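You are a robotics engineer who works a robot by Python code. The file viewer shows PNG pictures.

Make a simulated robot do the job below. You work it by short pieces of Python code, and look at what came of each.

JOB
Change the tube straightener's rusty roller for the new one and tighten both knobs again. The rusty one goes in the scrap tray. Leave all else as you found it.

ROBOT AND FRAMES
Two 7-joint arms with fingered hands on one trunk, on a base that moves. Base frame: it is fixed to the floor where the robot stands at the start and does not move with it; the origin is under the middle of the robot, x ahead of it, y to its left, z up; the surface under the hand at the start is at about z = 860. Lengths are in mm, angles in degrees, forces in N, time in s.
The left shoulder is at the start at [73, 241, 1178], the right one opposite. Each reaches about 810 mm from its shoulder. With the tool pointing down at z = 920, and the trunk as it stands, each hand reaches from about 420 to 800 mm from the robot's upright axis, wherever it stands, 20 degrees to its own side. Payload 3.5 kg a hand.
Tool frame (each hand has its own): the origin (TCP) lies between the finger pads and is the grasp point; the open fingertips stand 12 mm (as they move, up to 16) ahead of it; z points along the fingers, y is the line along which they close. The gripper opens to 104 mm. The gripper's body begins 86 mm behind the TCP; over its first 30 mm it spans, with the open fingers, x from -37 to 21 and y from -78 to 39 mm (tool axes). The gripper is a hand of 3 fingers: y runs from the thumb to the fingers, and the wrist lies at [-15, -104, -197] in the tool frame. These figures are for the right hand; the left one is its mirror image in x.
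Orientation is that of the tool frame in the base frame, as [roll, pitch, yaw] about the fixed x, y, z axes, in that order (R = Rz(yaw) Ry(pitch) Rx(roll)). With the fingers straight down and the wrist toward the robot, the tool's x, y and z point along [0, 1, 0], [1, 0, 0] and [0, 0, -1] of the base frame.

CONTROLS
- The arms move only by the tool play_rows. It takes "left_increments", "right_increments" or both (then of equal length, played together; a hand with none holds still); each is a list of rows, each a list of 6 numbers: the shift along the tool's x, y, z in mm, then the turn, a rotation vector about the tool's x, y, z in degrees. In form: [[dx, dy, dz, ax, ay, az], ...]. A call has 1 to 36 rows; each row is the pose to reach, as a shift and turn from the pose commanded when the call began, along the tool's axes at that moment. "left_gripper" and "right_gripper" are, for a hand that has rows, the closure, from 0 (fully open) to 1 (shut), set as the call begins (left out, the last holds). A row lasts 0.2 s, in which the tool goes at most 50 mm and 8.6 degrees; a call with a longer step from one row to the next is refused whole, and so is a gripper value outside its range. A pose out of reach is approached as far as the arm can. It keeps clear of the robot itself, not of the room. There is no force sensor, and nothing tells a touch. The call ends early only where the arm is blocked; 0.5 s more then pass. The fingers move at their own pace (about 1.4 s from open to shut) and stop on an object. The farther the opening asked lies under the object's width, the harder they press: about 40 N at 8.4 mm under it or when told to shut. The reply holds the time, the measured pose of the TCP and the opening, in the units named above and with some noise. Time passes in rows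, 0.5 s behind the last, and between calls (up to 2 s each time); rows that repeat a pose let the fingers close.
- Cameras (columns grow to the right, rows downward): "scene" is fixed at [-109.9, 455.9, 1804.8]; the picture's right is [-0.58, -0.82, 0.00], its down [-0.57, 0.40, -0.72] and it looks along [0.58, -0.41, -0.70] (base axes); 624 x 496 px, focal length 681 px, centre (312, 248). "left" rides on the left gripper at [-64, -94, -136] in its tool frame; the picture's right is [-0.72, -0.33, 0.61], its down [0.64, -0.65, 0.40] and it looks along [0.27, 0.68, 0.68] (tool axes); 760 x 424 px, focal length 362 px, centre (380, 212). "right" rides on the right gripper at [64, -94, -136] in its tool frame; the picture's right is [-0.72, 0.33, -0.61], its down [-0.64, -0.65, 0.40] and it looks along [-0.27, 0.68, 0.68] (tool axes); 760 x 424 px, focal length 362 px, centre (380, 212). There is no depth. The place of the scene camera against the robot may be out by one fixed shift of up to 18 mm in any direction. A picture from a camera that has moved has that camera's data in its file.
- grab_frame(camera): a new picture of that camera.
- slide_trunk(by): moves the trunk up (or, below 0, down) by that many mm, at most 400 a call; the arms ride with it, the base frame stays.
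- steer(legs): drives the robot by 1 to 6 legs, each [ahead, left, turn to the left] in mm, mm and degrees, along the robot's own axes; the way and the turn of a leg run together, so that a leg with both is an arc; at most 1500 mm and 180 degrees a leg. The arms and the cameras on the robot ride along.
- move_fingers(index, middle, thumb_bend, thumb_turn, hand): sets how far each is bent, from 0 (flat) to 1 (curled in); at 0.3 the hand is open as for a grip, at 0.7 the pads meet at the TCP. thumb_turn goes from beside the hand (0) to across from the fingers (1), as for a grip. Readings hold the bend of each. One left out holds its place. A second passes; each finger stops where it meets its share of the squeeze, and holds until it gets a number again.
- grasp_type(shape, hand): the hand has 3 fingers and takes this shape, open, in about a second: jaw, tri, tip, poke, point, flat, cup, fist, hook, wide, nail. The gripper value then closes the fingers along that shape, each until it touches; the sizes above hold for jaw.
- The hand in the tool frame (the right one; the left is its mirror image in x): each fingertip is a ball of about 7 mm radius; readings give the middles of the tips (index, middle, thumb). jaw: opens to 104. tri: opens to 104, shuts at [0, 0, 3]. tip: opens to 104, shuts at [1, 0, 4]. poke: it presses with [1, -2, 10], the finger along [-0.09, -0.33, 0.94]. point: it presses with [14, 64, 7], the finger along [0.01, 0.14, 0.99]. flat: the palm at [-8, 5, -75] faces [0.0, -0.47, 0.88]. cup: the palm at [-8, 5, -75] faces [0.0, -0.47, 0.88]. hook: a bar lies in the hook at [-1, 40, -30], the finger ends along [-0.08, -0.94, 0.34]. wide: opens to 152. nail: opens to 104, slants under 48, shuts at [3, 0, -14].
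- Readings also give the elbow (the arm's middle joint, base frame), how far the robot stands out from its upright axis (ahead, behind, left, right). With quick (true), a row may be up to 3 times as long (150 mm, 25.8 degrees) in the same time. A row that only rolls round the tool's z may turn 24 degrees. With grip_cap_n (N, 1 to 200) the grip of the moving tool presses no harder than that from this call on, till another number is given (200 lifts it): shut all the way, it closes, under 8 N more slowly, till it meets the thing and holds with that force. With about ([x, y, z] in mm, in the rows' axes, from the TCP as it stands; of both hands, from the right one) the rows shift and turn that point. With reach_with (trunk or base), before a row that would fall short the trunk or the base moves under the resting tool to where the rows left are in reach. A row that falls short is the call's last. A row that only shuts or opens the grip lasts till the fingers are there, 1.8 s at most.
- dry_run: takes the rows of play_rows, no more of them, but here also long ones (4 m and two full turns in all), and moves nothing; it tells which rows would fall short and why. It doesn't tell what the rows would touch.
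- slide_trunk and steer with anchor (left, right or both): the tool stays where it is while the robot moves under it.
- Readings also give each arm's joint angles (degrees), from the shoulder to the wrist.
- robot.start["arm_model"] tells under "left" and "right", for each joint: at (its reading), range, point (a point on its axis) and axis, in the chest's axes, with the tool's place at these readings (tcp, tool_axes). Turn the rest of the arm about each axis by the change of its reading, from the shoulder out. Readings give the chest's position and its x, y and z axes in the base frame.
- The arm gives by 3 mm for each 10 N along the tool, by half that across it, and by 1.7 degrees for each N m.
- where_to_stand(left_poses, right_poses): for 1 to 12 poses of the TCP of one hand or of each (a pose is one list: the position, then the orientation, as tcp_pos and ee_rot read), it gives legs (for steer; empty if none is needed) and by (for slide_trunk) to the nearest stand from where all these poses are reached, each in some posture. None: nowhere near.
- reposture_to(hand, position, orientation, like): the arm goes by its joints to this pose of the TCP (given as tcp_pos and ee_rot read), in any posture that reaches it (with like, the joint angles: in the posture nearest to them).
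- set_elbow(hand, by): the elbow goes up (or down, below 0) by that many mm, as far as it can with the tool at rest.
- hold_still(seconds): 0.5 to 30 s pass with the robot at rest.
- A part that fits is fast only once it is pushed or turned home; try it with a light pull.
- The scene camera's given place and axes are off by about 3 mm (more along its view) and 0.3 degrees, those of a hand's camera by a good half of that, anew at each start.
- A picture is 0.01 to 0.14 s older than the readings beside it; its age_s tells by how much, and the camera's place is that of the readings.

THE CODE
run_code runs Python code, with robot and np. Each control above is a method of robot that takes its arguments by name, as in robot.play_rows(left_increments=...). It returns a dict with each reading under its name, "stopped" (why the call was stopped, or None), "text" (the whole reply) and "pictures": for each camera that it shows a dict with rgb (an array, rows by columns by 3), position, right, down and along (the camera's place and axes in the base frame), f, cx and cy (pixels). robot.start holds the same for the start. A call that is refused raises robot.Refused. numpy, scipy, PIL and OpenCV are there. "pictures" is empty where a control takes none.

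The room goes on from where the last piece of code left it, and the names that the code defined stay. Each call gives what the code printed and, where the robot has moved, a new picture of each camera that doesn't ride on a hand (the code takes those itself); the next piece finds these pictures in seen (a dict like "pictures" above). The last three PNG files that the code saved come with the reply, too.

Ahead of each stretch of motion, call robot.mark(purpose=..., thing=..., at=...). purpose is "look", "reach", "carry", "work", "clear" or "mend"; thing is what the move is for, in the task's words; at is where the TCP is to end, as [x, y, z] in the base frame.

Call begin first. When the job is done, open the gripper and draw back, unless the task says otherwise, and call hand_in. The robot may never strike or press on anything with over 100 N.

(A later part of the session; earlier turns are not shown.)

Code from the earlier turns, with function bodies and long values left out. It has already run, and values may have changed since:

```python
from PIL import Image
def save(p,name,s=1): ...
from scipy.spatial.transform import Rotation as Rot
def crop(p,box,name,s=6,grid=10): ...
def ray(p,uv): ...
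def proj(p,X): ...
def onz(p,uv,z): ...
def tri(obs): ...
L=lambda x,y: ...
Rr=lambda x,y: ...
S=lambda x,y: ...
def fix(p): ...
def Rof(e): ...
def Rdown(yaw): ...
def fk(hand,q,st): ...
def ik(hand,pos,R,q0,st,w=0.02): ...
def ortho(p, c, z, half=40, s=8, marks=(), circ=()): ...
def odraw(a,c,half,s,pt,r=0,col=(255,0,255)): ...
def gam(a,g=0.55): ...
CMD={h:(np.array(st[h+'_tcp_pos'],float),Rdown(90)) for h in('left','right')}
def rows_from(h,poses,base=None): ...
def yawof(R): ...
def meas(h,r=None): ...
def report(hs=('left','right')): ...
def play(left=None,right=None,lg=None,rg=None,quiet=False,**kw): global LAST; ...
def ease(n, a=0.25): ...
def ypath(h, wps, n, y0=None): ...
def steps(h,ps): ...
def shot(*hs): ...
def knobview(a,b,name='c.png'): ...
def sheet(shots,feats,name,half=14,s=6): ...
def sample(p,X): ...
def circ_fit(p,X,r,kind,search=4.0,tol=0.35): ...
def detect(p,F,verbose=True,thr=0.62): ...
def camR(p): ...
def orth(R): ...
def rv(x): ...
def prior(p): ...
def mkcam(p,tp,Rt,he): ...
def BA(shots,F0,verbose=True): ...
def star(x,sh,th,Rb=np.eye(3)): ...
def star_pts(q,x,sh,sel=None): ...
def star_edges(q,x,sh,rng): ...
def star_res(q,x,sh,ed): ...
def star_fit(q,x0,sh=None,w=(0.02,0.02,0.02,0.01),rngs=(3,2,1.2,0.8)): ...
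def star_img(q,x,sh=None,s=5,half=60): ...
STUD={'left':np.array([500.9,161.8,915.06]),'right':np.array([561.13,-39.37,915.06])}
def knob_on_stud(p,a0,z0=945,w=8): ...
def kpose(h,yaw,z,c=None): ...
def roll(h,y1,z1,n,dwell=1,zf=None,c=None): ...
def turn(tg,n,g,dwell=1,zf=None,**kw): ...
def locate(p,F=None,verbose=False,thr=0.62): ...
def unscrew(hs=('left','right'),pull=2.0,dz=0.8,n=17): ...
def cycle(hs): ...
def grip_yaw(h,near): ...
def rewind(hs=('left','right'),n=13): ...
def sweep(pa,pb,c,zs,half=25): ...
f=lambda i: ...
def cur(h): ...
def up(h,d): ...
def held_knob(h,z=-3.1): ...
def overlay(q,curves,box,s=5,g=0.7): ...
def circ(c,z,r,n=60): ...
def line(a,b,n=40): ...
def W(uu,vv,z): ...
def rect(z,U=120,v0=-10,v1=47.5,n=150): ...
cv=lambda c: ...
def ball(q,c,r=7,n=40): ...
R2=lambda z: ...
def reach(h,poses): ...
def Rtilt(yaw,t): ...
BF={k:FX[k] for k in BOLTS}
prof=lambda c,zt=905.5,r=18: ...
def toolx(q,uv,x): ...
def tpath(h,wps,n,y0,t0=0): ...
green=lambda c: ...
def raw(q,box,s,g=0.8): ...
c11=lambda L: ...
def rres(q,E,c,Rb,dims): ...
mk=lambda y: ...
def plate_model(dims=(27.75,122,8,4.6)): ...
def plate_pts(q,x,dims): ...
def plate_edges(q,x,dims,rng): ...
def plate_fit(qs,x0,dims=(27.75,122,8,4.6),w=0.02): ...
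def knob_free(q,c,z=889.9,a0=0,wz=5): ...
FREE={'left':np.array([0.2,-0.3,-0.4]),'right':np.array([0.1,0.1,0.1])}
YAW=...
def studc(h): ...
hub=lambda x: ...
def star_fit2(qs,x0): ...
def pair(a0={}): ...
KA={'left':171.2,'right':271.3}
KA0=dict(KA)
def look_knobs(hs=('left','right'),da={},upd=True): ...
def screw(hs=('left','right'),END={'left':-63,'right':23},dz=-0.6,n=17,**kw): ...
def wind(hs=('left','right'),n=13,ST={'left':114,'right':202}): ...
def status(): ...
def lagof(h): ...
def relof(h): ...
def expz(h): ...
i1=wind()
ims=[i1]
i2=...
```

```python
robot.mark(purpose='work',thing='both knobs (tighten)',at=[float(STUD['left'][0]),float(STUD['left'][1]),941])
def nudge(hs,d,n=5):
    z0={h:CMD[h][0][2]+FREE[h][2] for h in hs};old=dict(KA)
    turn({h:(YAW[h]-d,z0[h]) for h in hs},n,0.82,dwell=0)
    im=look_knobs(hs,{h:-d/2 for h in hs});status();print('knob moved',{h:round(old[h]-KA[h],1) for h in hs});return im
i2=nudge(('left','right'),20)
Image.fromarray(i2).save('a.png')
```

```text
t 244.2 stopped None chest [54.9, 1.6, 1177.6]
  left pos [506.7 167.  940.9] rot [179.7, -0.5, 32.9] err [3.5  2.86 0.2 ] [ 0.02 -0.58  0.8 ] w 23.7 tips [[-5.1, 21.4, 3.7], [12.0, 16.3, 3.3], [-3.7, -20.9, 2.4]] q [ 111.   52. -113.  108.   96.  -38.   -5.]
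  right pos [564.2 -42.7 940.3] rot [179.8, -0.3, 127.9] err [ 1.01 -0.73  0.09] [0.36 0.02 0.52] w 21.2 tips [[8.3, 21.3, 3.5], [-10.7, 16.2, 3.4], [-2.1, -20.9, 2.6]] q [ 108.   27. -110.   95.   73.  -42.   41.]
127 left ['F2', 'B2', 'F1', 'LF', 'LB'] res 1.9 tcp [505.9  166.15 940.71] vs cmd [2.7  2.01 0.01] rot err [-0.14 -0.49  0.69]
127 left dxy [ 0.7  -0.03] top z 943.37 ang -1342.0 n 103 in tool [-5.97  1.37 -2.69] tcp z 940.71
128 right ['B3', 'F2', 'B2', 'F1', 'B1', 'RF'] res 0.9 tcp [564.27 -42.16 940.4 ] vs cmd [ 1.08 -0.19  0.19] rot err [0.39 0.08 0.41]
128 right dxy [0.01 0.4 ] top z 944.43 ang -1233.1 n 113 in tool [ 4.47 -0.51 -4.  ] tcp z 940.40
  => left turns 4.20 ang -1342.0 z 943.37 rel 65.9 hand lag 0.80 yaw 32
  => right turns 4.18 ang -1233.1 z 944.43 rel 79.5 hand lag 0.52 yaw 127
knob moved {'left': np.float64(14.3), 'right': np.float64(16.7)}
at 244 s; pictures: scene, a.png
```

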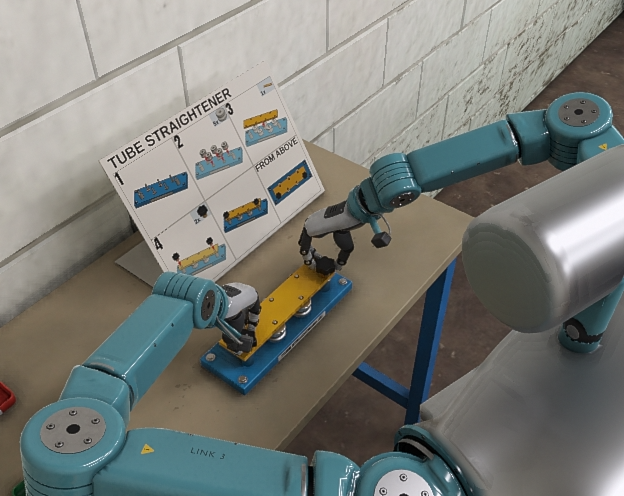

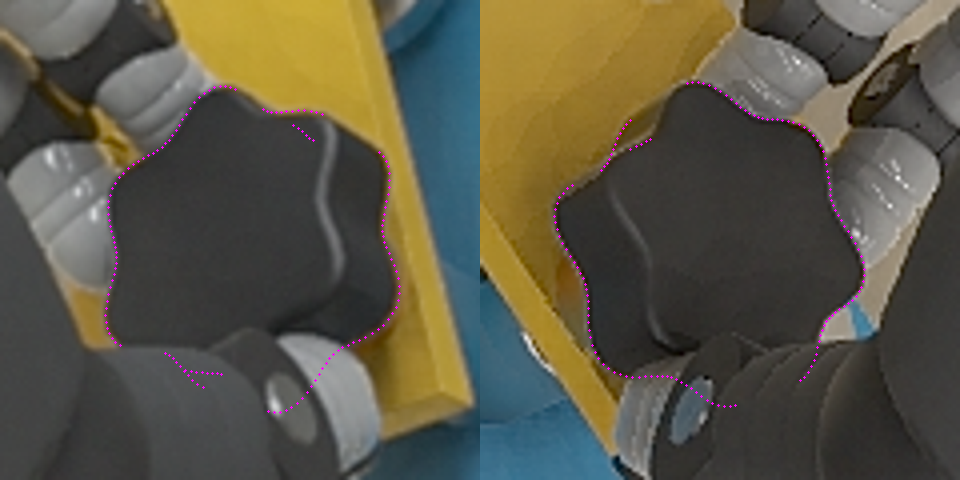

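```python
i2=nudge(('left','right'),20)
Image.fromarray(i2).save('a.png')
```

```text
t 245.7 stopped None chest [55.2, 1.4, 1177.5]
  left pos [507.7 165.1 940.3] rot [179.8, -0.5, 13.5] err [ 3.95  1.94 -0.4 ] [-0.08 -0.53  1.4 ] w 23.6 tips [[-6.4, 23.4, 3.9], [11.8, 15.1, 2.7], [-3.7, -20.9, 2.4]] q [ 104.   50. -104.   98.  115.  -48.  -40.]
  right pos [562.4 -42.9 940. ] rot [179.8, 0.0, 108.2] err [ 0.19 -0.34 -0.21] [ 0.06 -0.19  0.82] w 23.3 tips [[7.5, 21.0, 4.7], [-10.7, 16.2, 3.4], [-3.8, -21.6, 2.4]] q [ 108.   24. -109.   98.   60.  -56.   70.]
129 left ['F2', 'LF', 'LB'] res 1.1 tcp [507.91 164.63 940.66] vs cmd [ 4.17  1.46 -0.04] rot err [-0.17 -0.47  1.44]
129 left dxy [ 0.53 -0.62] top z 943.25 ang -1356.2 n 109 in tool [-7.09  1.84 -2.64] tcp z 940.66
130 right ['B3', 'F2', 'B2', 'F1', 'B1', 'RF'] res 1.6 tcp [563.27 -42.62 940.43] vs cmd [ 1.06 -0.06  0.23] rot err [ 0.1  -0.04  0.56]
130 right dxy [0.01 0.38] top z 944.19 ang -1248.6 n 114 in tool [ 4.11 -0.91 -3.75] tcp z 940.43
  => left turns 4.24 ang -1356.2 z 943.25 rel 71.7 hand lag 1.40 yaw 12
  => right turns 4.22 ang -1248.6 z 944.19 rel 84.0 hand lag 0.82 yaw 107
knob moved {'left': np.float64(14.2), 'right': np.float64(15.5)}
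at 246 s; pictures: scene, a.png
```

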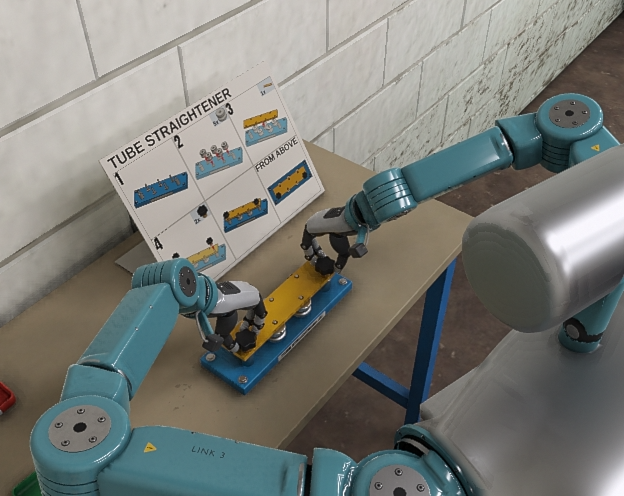

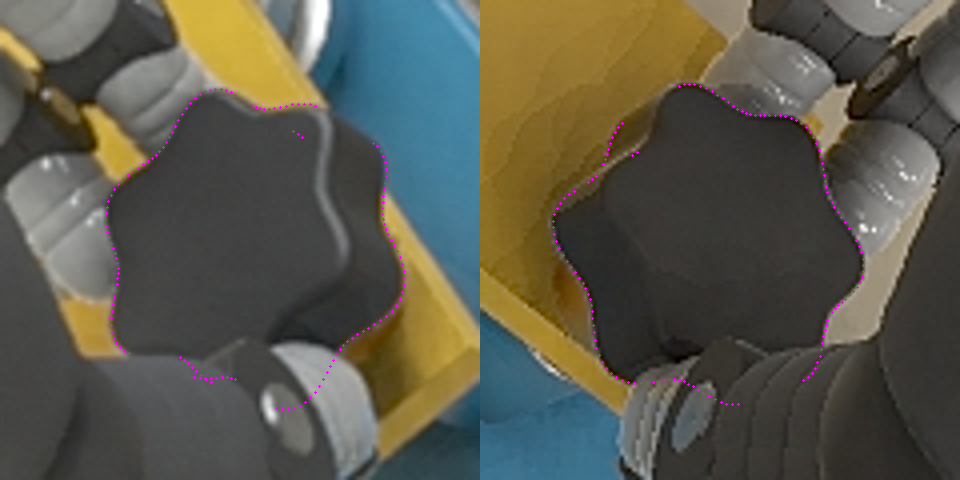

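```python
z0={h:CMD[h][0][2]+FREE[h][2] for h in KA};old=dict(KA);dd={'left':15,'right':25}
turn({h:(YAW[h]-dd[h],z0[h]) for h in KA},5,0.82,dwell=0)
im=look_knobs(('left','right'),{h:-dd[h]/2 for h in KA});status();print('knob moved',{h:round(old[h]-KA[h],1) for h in KA})
Image.fromarray(im).save('a.png')
```

```text
t 247.2 stopped None chest [53.1, -2.7, 1181.8]
  left pos [511.1 156.9 947.1] rot [179.4, -1.3, -2.6] err [ 7.18 -5.44  6.4 ] [-0.66 -1.27  0.3 ] w 16.2 tips [[-5.7, 16.9, 4.0], [10.5, 12.6, 3.2], [9.0, -3.4, -3.5]] q [ 99.  45. -98.  88. 122. -59. -60.]
  right pos [562.5 -51.6 939.3] rot [-180.0, 0.2, 82.3] err [ 1.71 -8.83 -0.91] [-0.2   0.03 -0.08] w 22.1 tips [[5.2, 18.3, 3.7], [-11.4, 11.1, 0.7], [-3.0, -20.3, 1.7]] q [ 107.   17. -108.   96.   58.  -74.   96.]
131 left ['LF'] res 0.7 tcp [511.45 155.66 947.21] vs cmd [ 7.53 -6.67  6.51] rot err [-0.63 -1.19  0.32]
131 left dxy [-0.03 -0.48] top z 944.51 ang -1356.2 n 105 in tool [-10.88  -5.2    2.42] tcp z 947.21
132 right ['B3', 'F2', 'B2', 'RF'] res 1.0 tcp [562.55 -50.71 939.7 ] vs cmd [ 1.76 -7.94 -0.51] rot err [-0.17  0.08 -0.13]
132 right dxy [0.02 0.51] top z 944.40 ang -1250.7 n 106 in tool [11.54 -2.99 -4.74] tcp z 939.70
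  => left turns 4.24 ang -1356.2 z 944.51 rel 86.7 hand lag 0.30 yaw -3
  => right turns 4.23 ang -1250.7 z 944.40 rel 46.9 hand lag -0.08 yaw 82
knob moved {'left': np.float64(0.1), 'right': np.float64(2.1)}
at 247 s; pictures: scene, a.png
```

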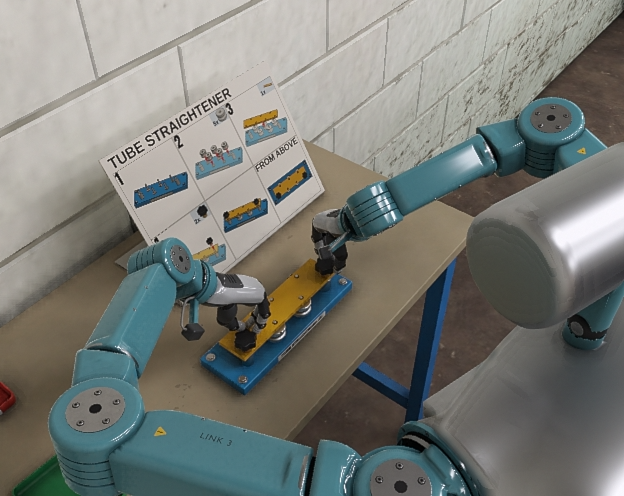

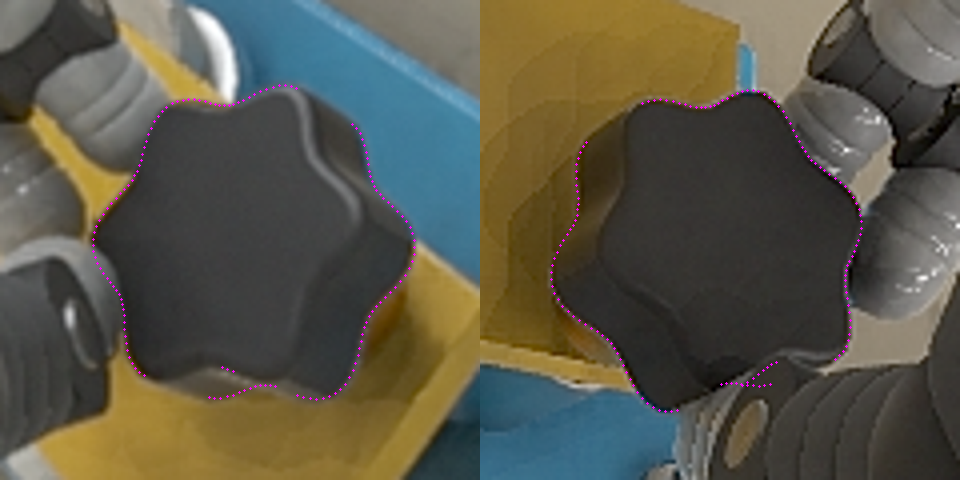

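```python
robot.mark(purpose='clear',thing='both knobs',at=[470,215,1060])
ml,mr=meas('left')[0],meas('right')[0]
# ease the side load while the fingers open
cl=cur('left');cr=cur('right')
pl=[(cl+(ml-cl)*k,CMD['left'][1]) for k in(0.4,0.6,0.6)];pr=[(cr+(mr-cr)*k*[1,1,0],CMD['right'][1]) for k in(0.4,0.5,0.5)]
play(pl,pr,0.25,0.25)
im=look_knobs(('left','right'));status()
Image.fromarray(im).save('a.png')
```

```text
t 248.9 stopped None chest [52.8, -0.7, 1181.2]
  left pos [507.9 158.9 945.1] rot [-179.8, 0.0, -2.7] err [-0.33 -0.17  0.56] [ 0.2  -0.01  0.2 ] w 78.4 tips [[-5.8, 45.5, 3.7], [10.8, 45.8, 4.5], [0.9, -47.0, 3.2]] q [ 99.  44. -98.  88. 122. -61. -60.]
  right pos [562.1 -47.7 940.3] rot [-179.9, 0.0, 82.4] err [ 0.45 -0.52  0.09] [0.01 0.1  0.02] w 80.6 tips [[6.1, 46.1, 4.1], [-11.0, 46.3, 3.2], [-0.1, -47.4, 2.6]] q [ 107.   17. -108.   96.   58.  -74.   96.]
133 left ['LF'] res 0.3 tcp [508.56 158.85 945.25] vs cmd [ 0.34 -0.22  0.71] rot err [0.13 0.01 0.18]
133 left dxy [ 0.11 -0.6 ] top z 943.82 ang -1355.7 n 115 in tool [-7.66 -1.99  1.44] tcp z 945.25
134 right ['B3', 'F2', 'B2'] res 0.8 tcp [561.95 -47.18 940.17] vs cmd [ 0.31  0.   -0.04] rot err [ 0.15  0.1  -0.06]
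134 right dxy [0.   0.47] top z 944.50 ang -1250.8 n 128 in tool [ 8.11 -1.93 -4.31] tcp z 940.17
  => left turns 4.24 ang -1355.7 z 943.82 rel 87.2 hand lag 0.20 yaw -3
  => right turns 4.23 ang -1250.8 z 944.50 rel 46.8 hand lag 0.02 yaw 82
at 249 s; pictures: scene, a.png
```

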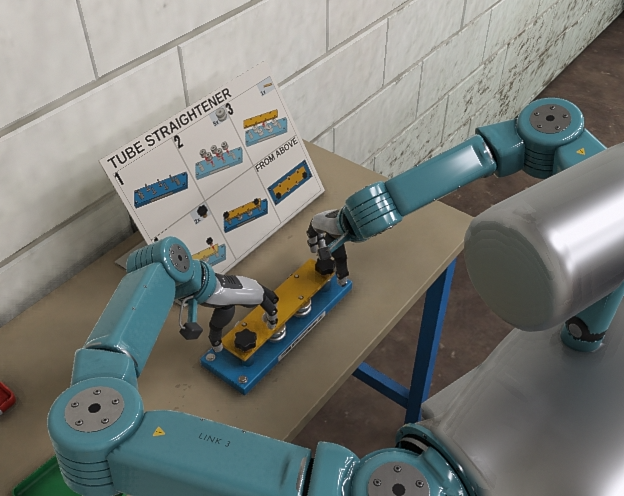

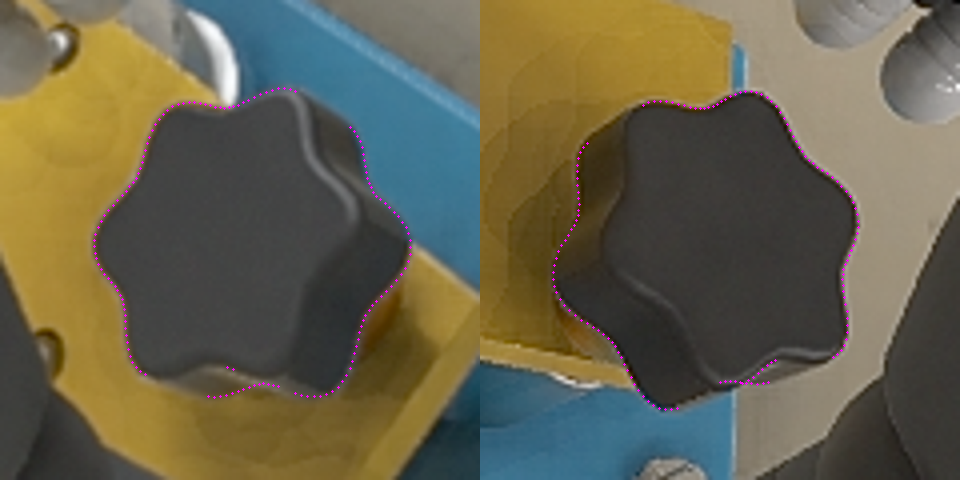

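```python
wl=[(up('left',45),YAW['left']+8,0.25),(np.r_[462,215,1065],80,1)]
wr=[(up('right',45),YAW['right'],0.25),(np.r_[465,-150,1070],95,1)]
pl=ypath('left',wl,17);pr=ypath('right',wr,17);print(steps('left',pl),steps('right',pr))
d=robot.dry_run(left_increments=rows_from('left',pl),right_increments=rows_from('right',pr));print(d['text'])
if d['text'].startswith('every row'):
    robot.mark(purpose='clear',thing='both knobs',at=[462,215,1065])
    play(pl,pr,0,0)
    a,b=shot('left','right');qa=locate(a,BF);qb=locate(b,BF);save(a,'a.png',2);save(b,'b.png',2)
    x=plate_fit([qa,qb],[0,0,0,0,0,0])
    for h in KA:
        qs=[q for q in(qa,qb) if 20<proj(q,STUD[h]+[0,0,30])[0]<740 and 20<proj(q,STUD[h]+[0,0,30])[1]<400]
        print(h,[q['id'] for q in qs],star_fit(qs[0],np.r_[STUD[h][:2],944.5,KA[h]],w=(8,8,0.02,0.01))[:2] if qs else None)
```

```text
(np.float64(12.463402454202878), np.float64(9.067135420445279)) (np.float64(20.679089745297652), np.float64(1.764720575657494))
every row is in reach
left fingertips at the last pose, as now bent (base frame): [[507.0, 201.0, 1061.0], [510.0, 218.0, 1061.0], [416.0, 223.0, 1062.0]]
right fingertips at the last pose, as now bent (base frame): [[511.0, -140.0, 1067.0], [512.0, -157.0, 1067.0], [419.0, -154.0, 1068.0]]
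Traceback (most recent call last):
  File "code77", line 8, in <module>
    play(pl,pr,0,0)
    ~~~~^^^^^^^^^^^
  File "code8", line 25, in play
    r=robot.play_rows(**a)
Refused: row 13 steps farther than a row can; nothing moved
at 249 s; pictures: scene
```

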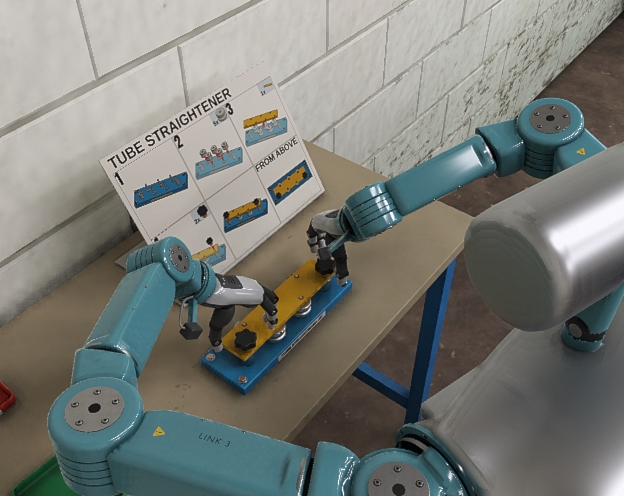

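```python
pl=ypath('left',wl,19);pr=ypath('right',wr,19);print(steps('left',pl),steps('right',pr))
robot.mark(purpose='clear',thing='both knobs',at=[462,215,1065])
play(pl,pr,0,0)
a,b=shot('left','right');qa=locate(a,BF);qb=locate(b,BF);save(a,'a.png',2);save(b,'b.png',2)
x=plate_fit([qa,qb],[0,0,0,0,0,0])
for h,q in(('left',qa),('right',qb)):
    print(h,star_fit(q,np.r_[STUD[h][:2],944.5,KA[h]],w=(8,8,0.02,0.01))[:2])
S6=seen['scene'];Image.fromarray(np.hstack([((robot.start['pictures']['scene']['rgb'].astype(int)+S6['rgb'])//2).astype(np.uint8),S6['rgb']])).save('c.png')
```

```text
(np.float64(11.058883340740522), np.float64(8.360788322457115)) (np.float64(19.048140127908386), np.float64(1.6183681775210805))
t 253.1 stopped None chest [53.4, -1.0, 1179.2]
  left pos [ 463.5  214.  1065.3] rot [179.8, -0.2, 80.1] err [ 1.5 -1.   0.3] [ 0.16 -0.23  0.1 ] w 98.6 tips [[-6.4, 58.0, 2.7], [11.8, 59.1, 4.3], [-0.1, -59.1, 2.9]] q [ 134.   60. -112.  129.   76.  -67.   63.]
  right pos [ 464.1 -149.9 1070. ] rot [179.9, -0.1, 94.9] err [-0.9  0.1  0. ] [ 0.11 -0.09 -0.1 ] w 96.5 tips [[5.8, 57.7, 3.2], [-11.2, 59.0, 3.3], [-0.2, -59.8, 0.9]] q [124.  47. -99. 127.  73. -78.  78.]
135 left ['RF', 'LF', 'LB'] res 0.5 tcp [ 462.95  214.61 1065.45] vs cmd [ 0.95 -0.39  0.45] rot err [ 0.14 -0.11  0.03]
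136 right ['RF', 'RB'] res 1.0 tcp [ 464.92 -150.   1070.14] vs cmd [-0.08  0.    0.14] rot err [ 0.06 -0.16 -0.14]
[135, 136] x [-0.39 -0.6   0.11  0.16 -0.74  0.18] n [226, 218] med res 0.22 {'SL': array([-0.59, -0.73, -0.25]), 'SR': array([ 0.05, -0.54, -0.03]), 'B2': array([-0.31, -0.52,  0.35])}
left (array([  500.93,   161.66,   944.54, -1355.73]), np.int64(125))
right (array([  561.12,   -39.19,   944.02, -1250.32]), np.int64(126))
at 253 s; pictures: scene, a.png, b.png, c.png
```

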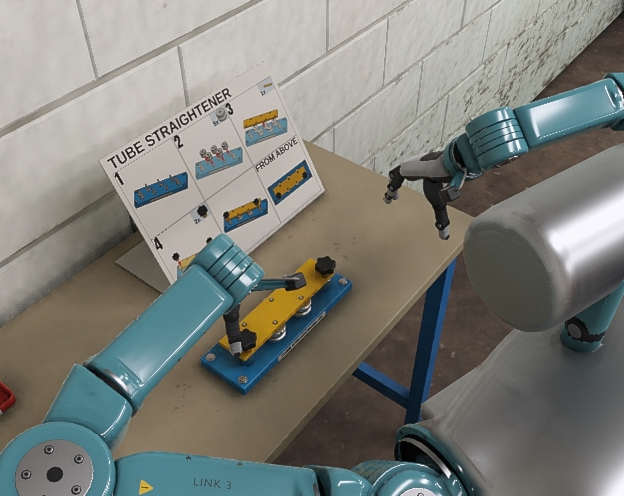

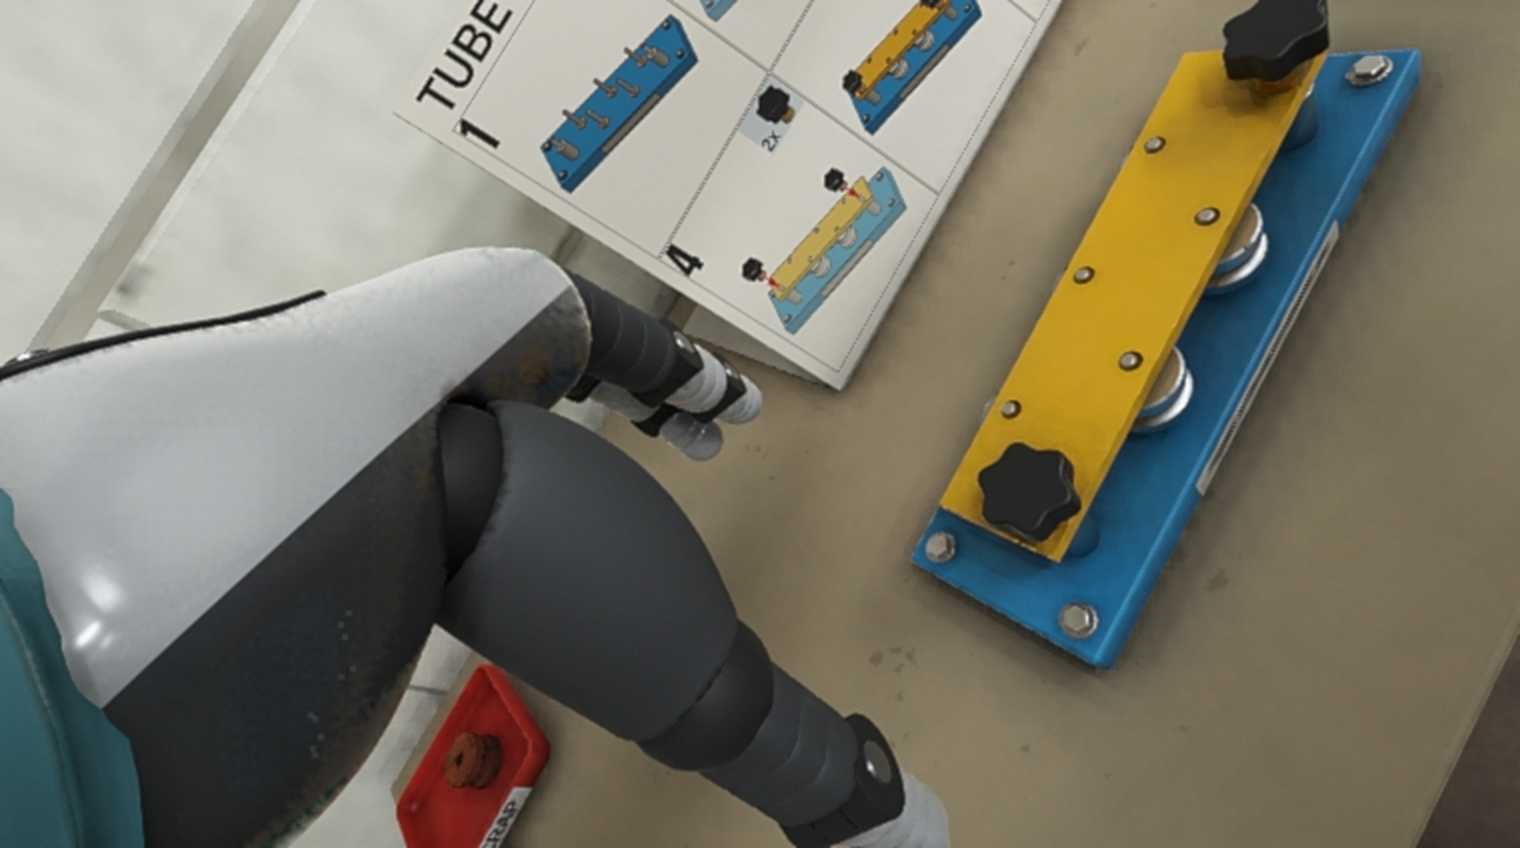

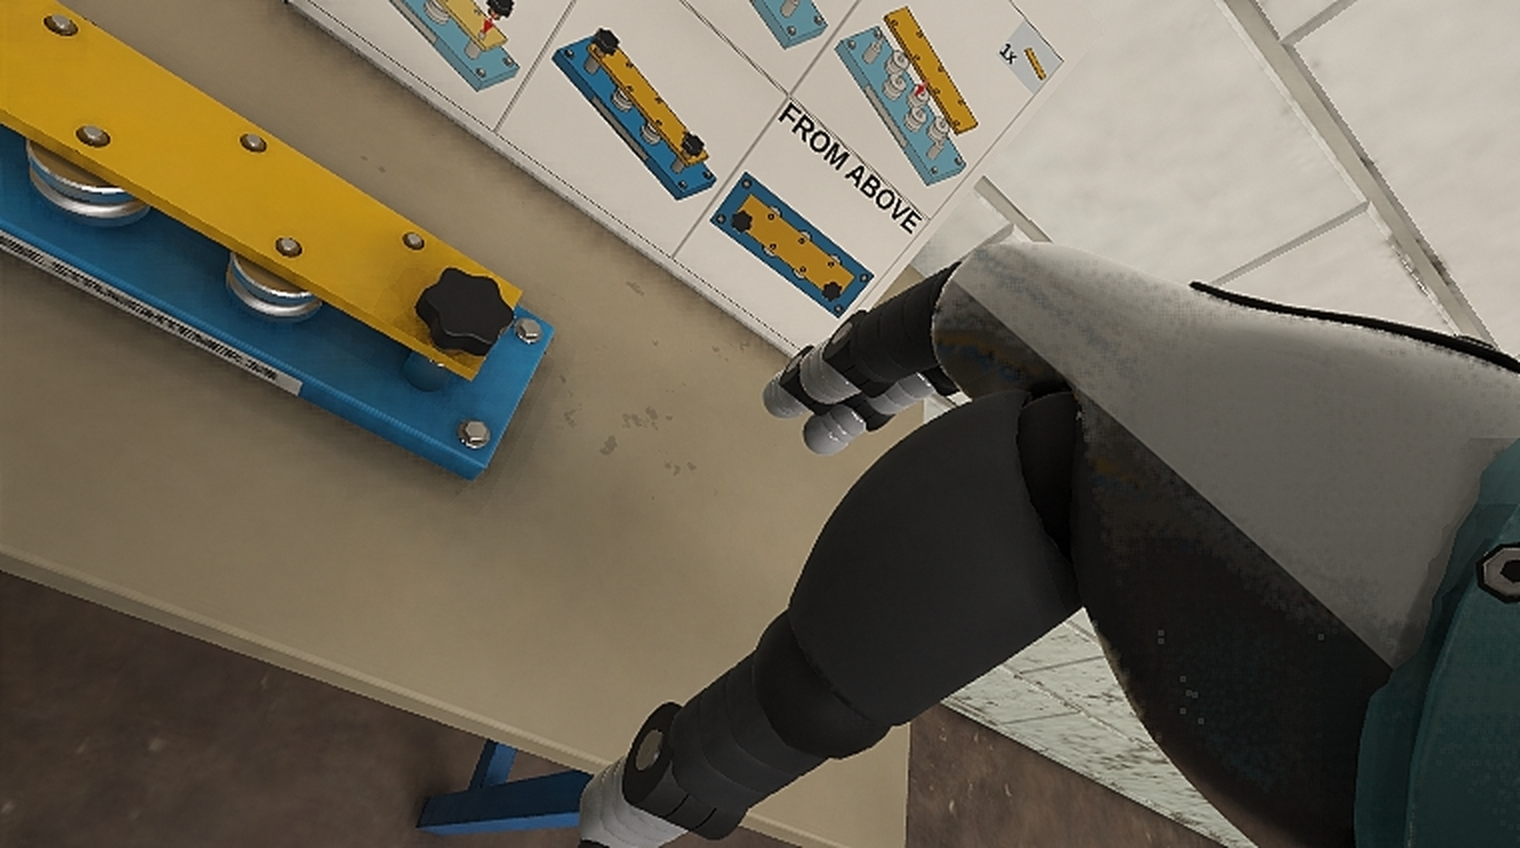

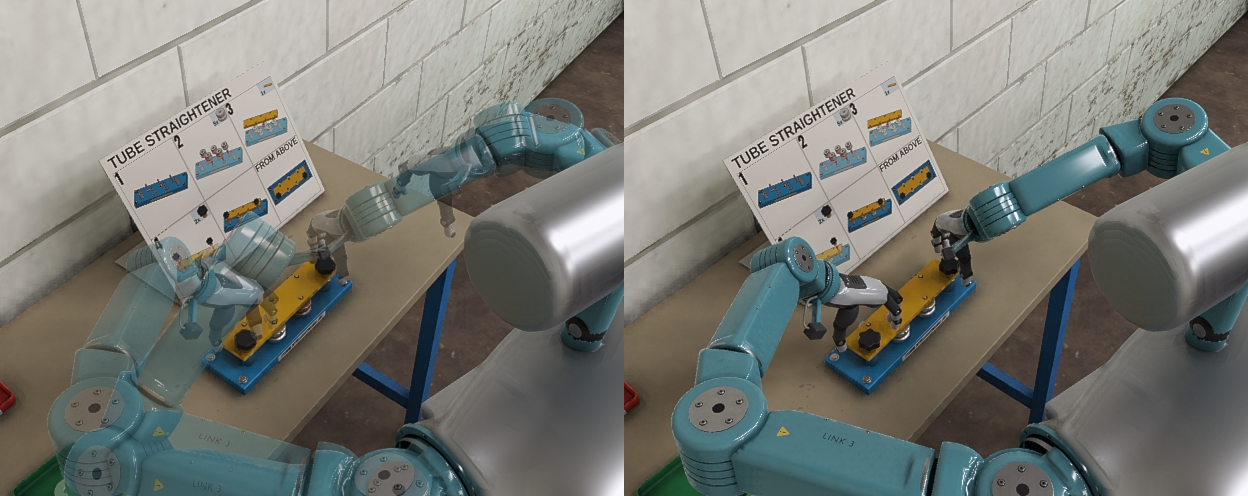

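Request:
hand_in()

```text
Handed in.
```

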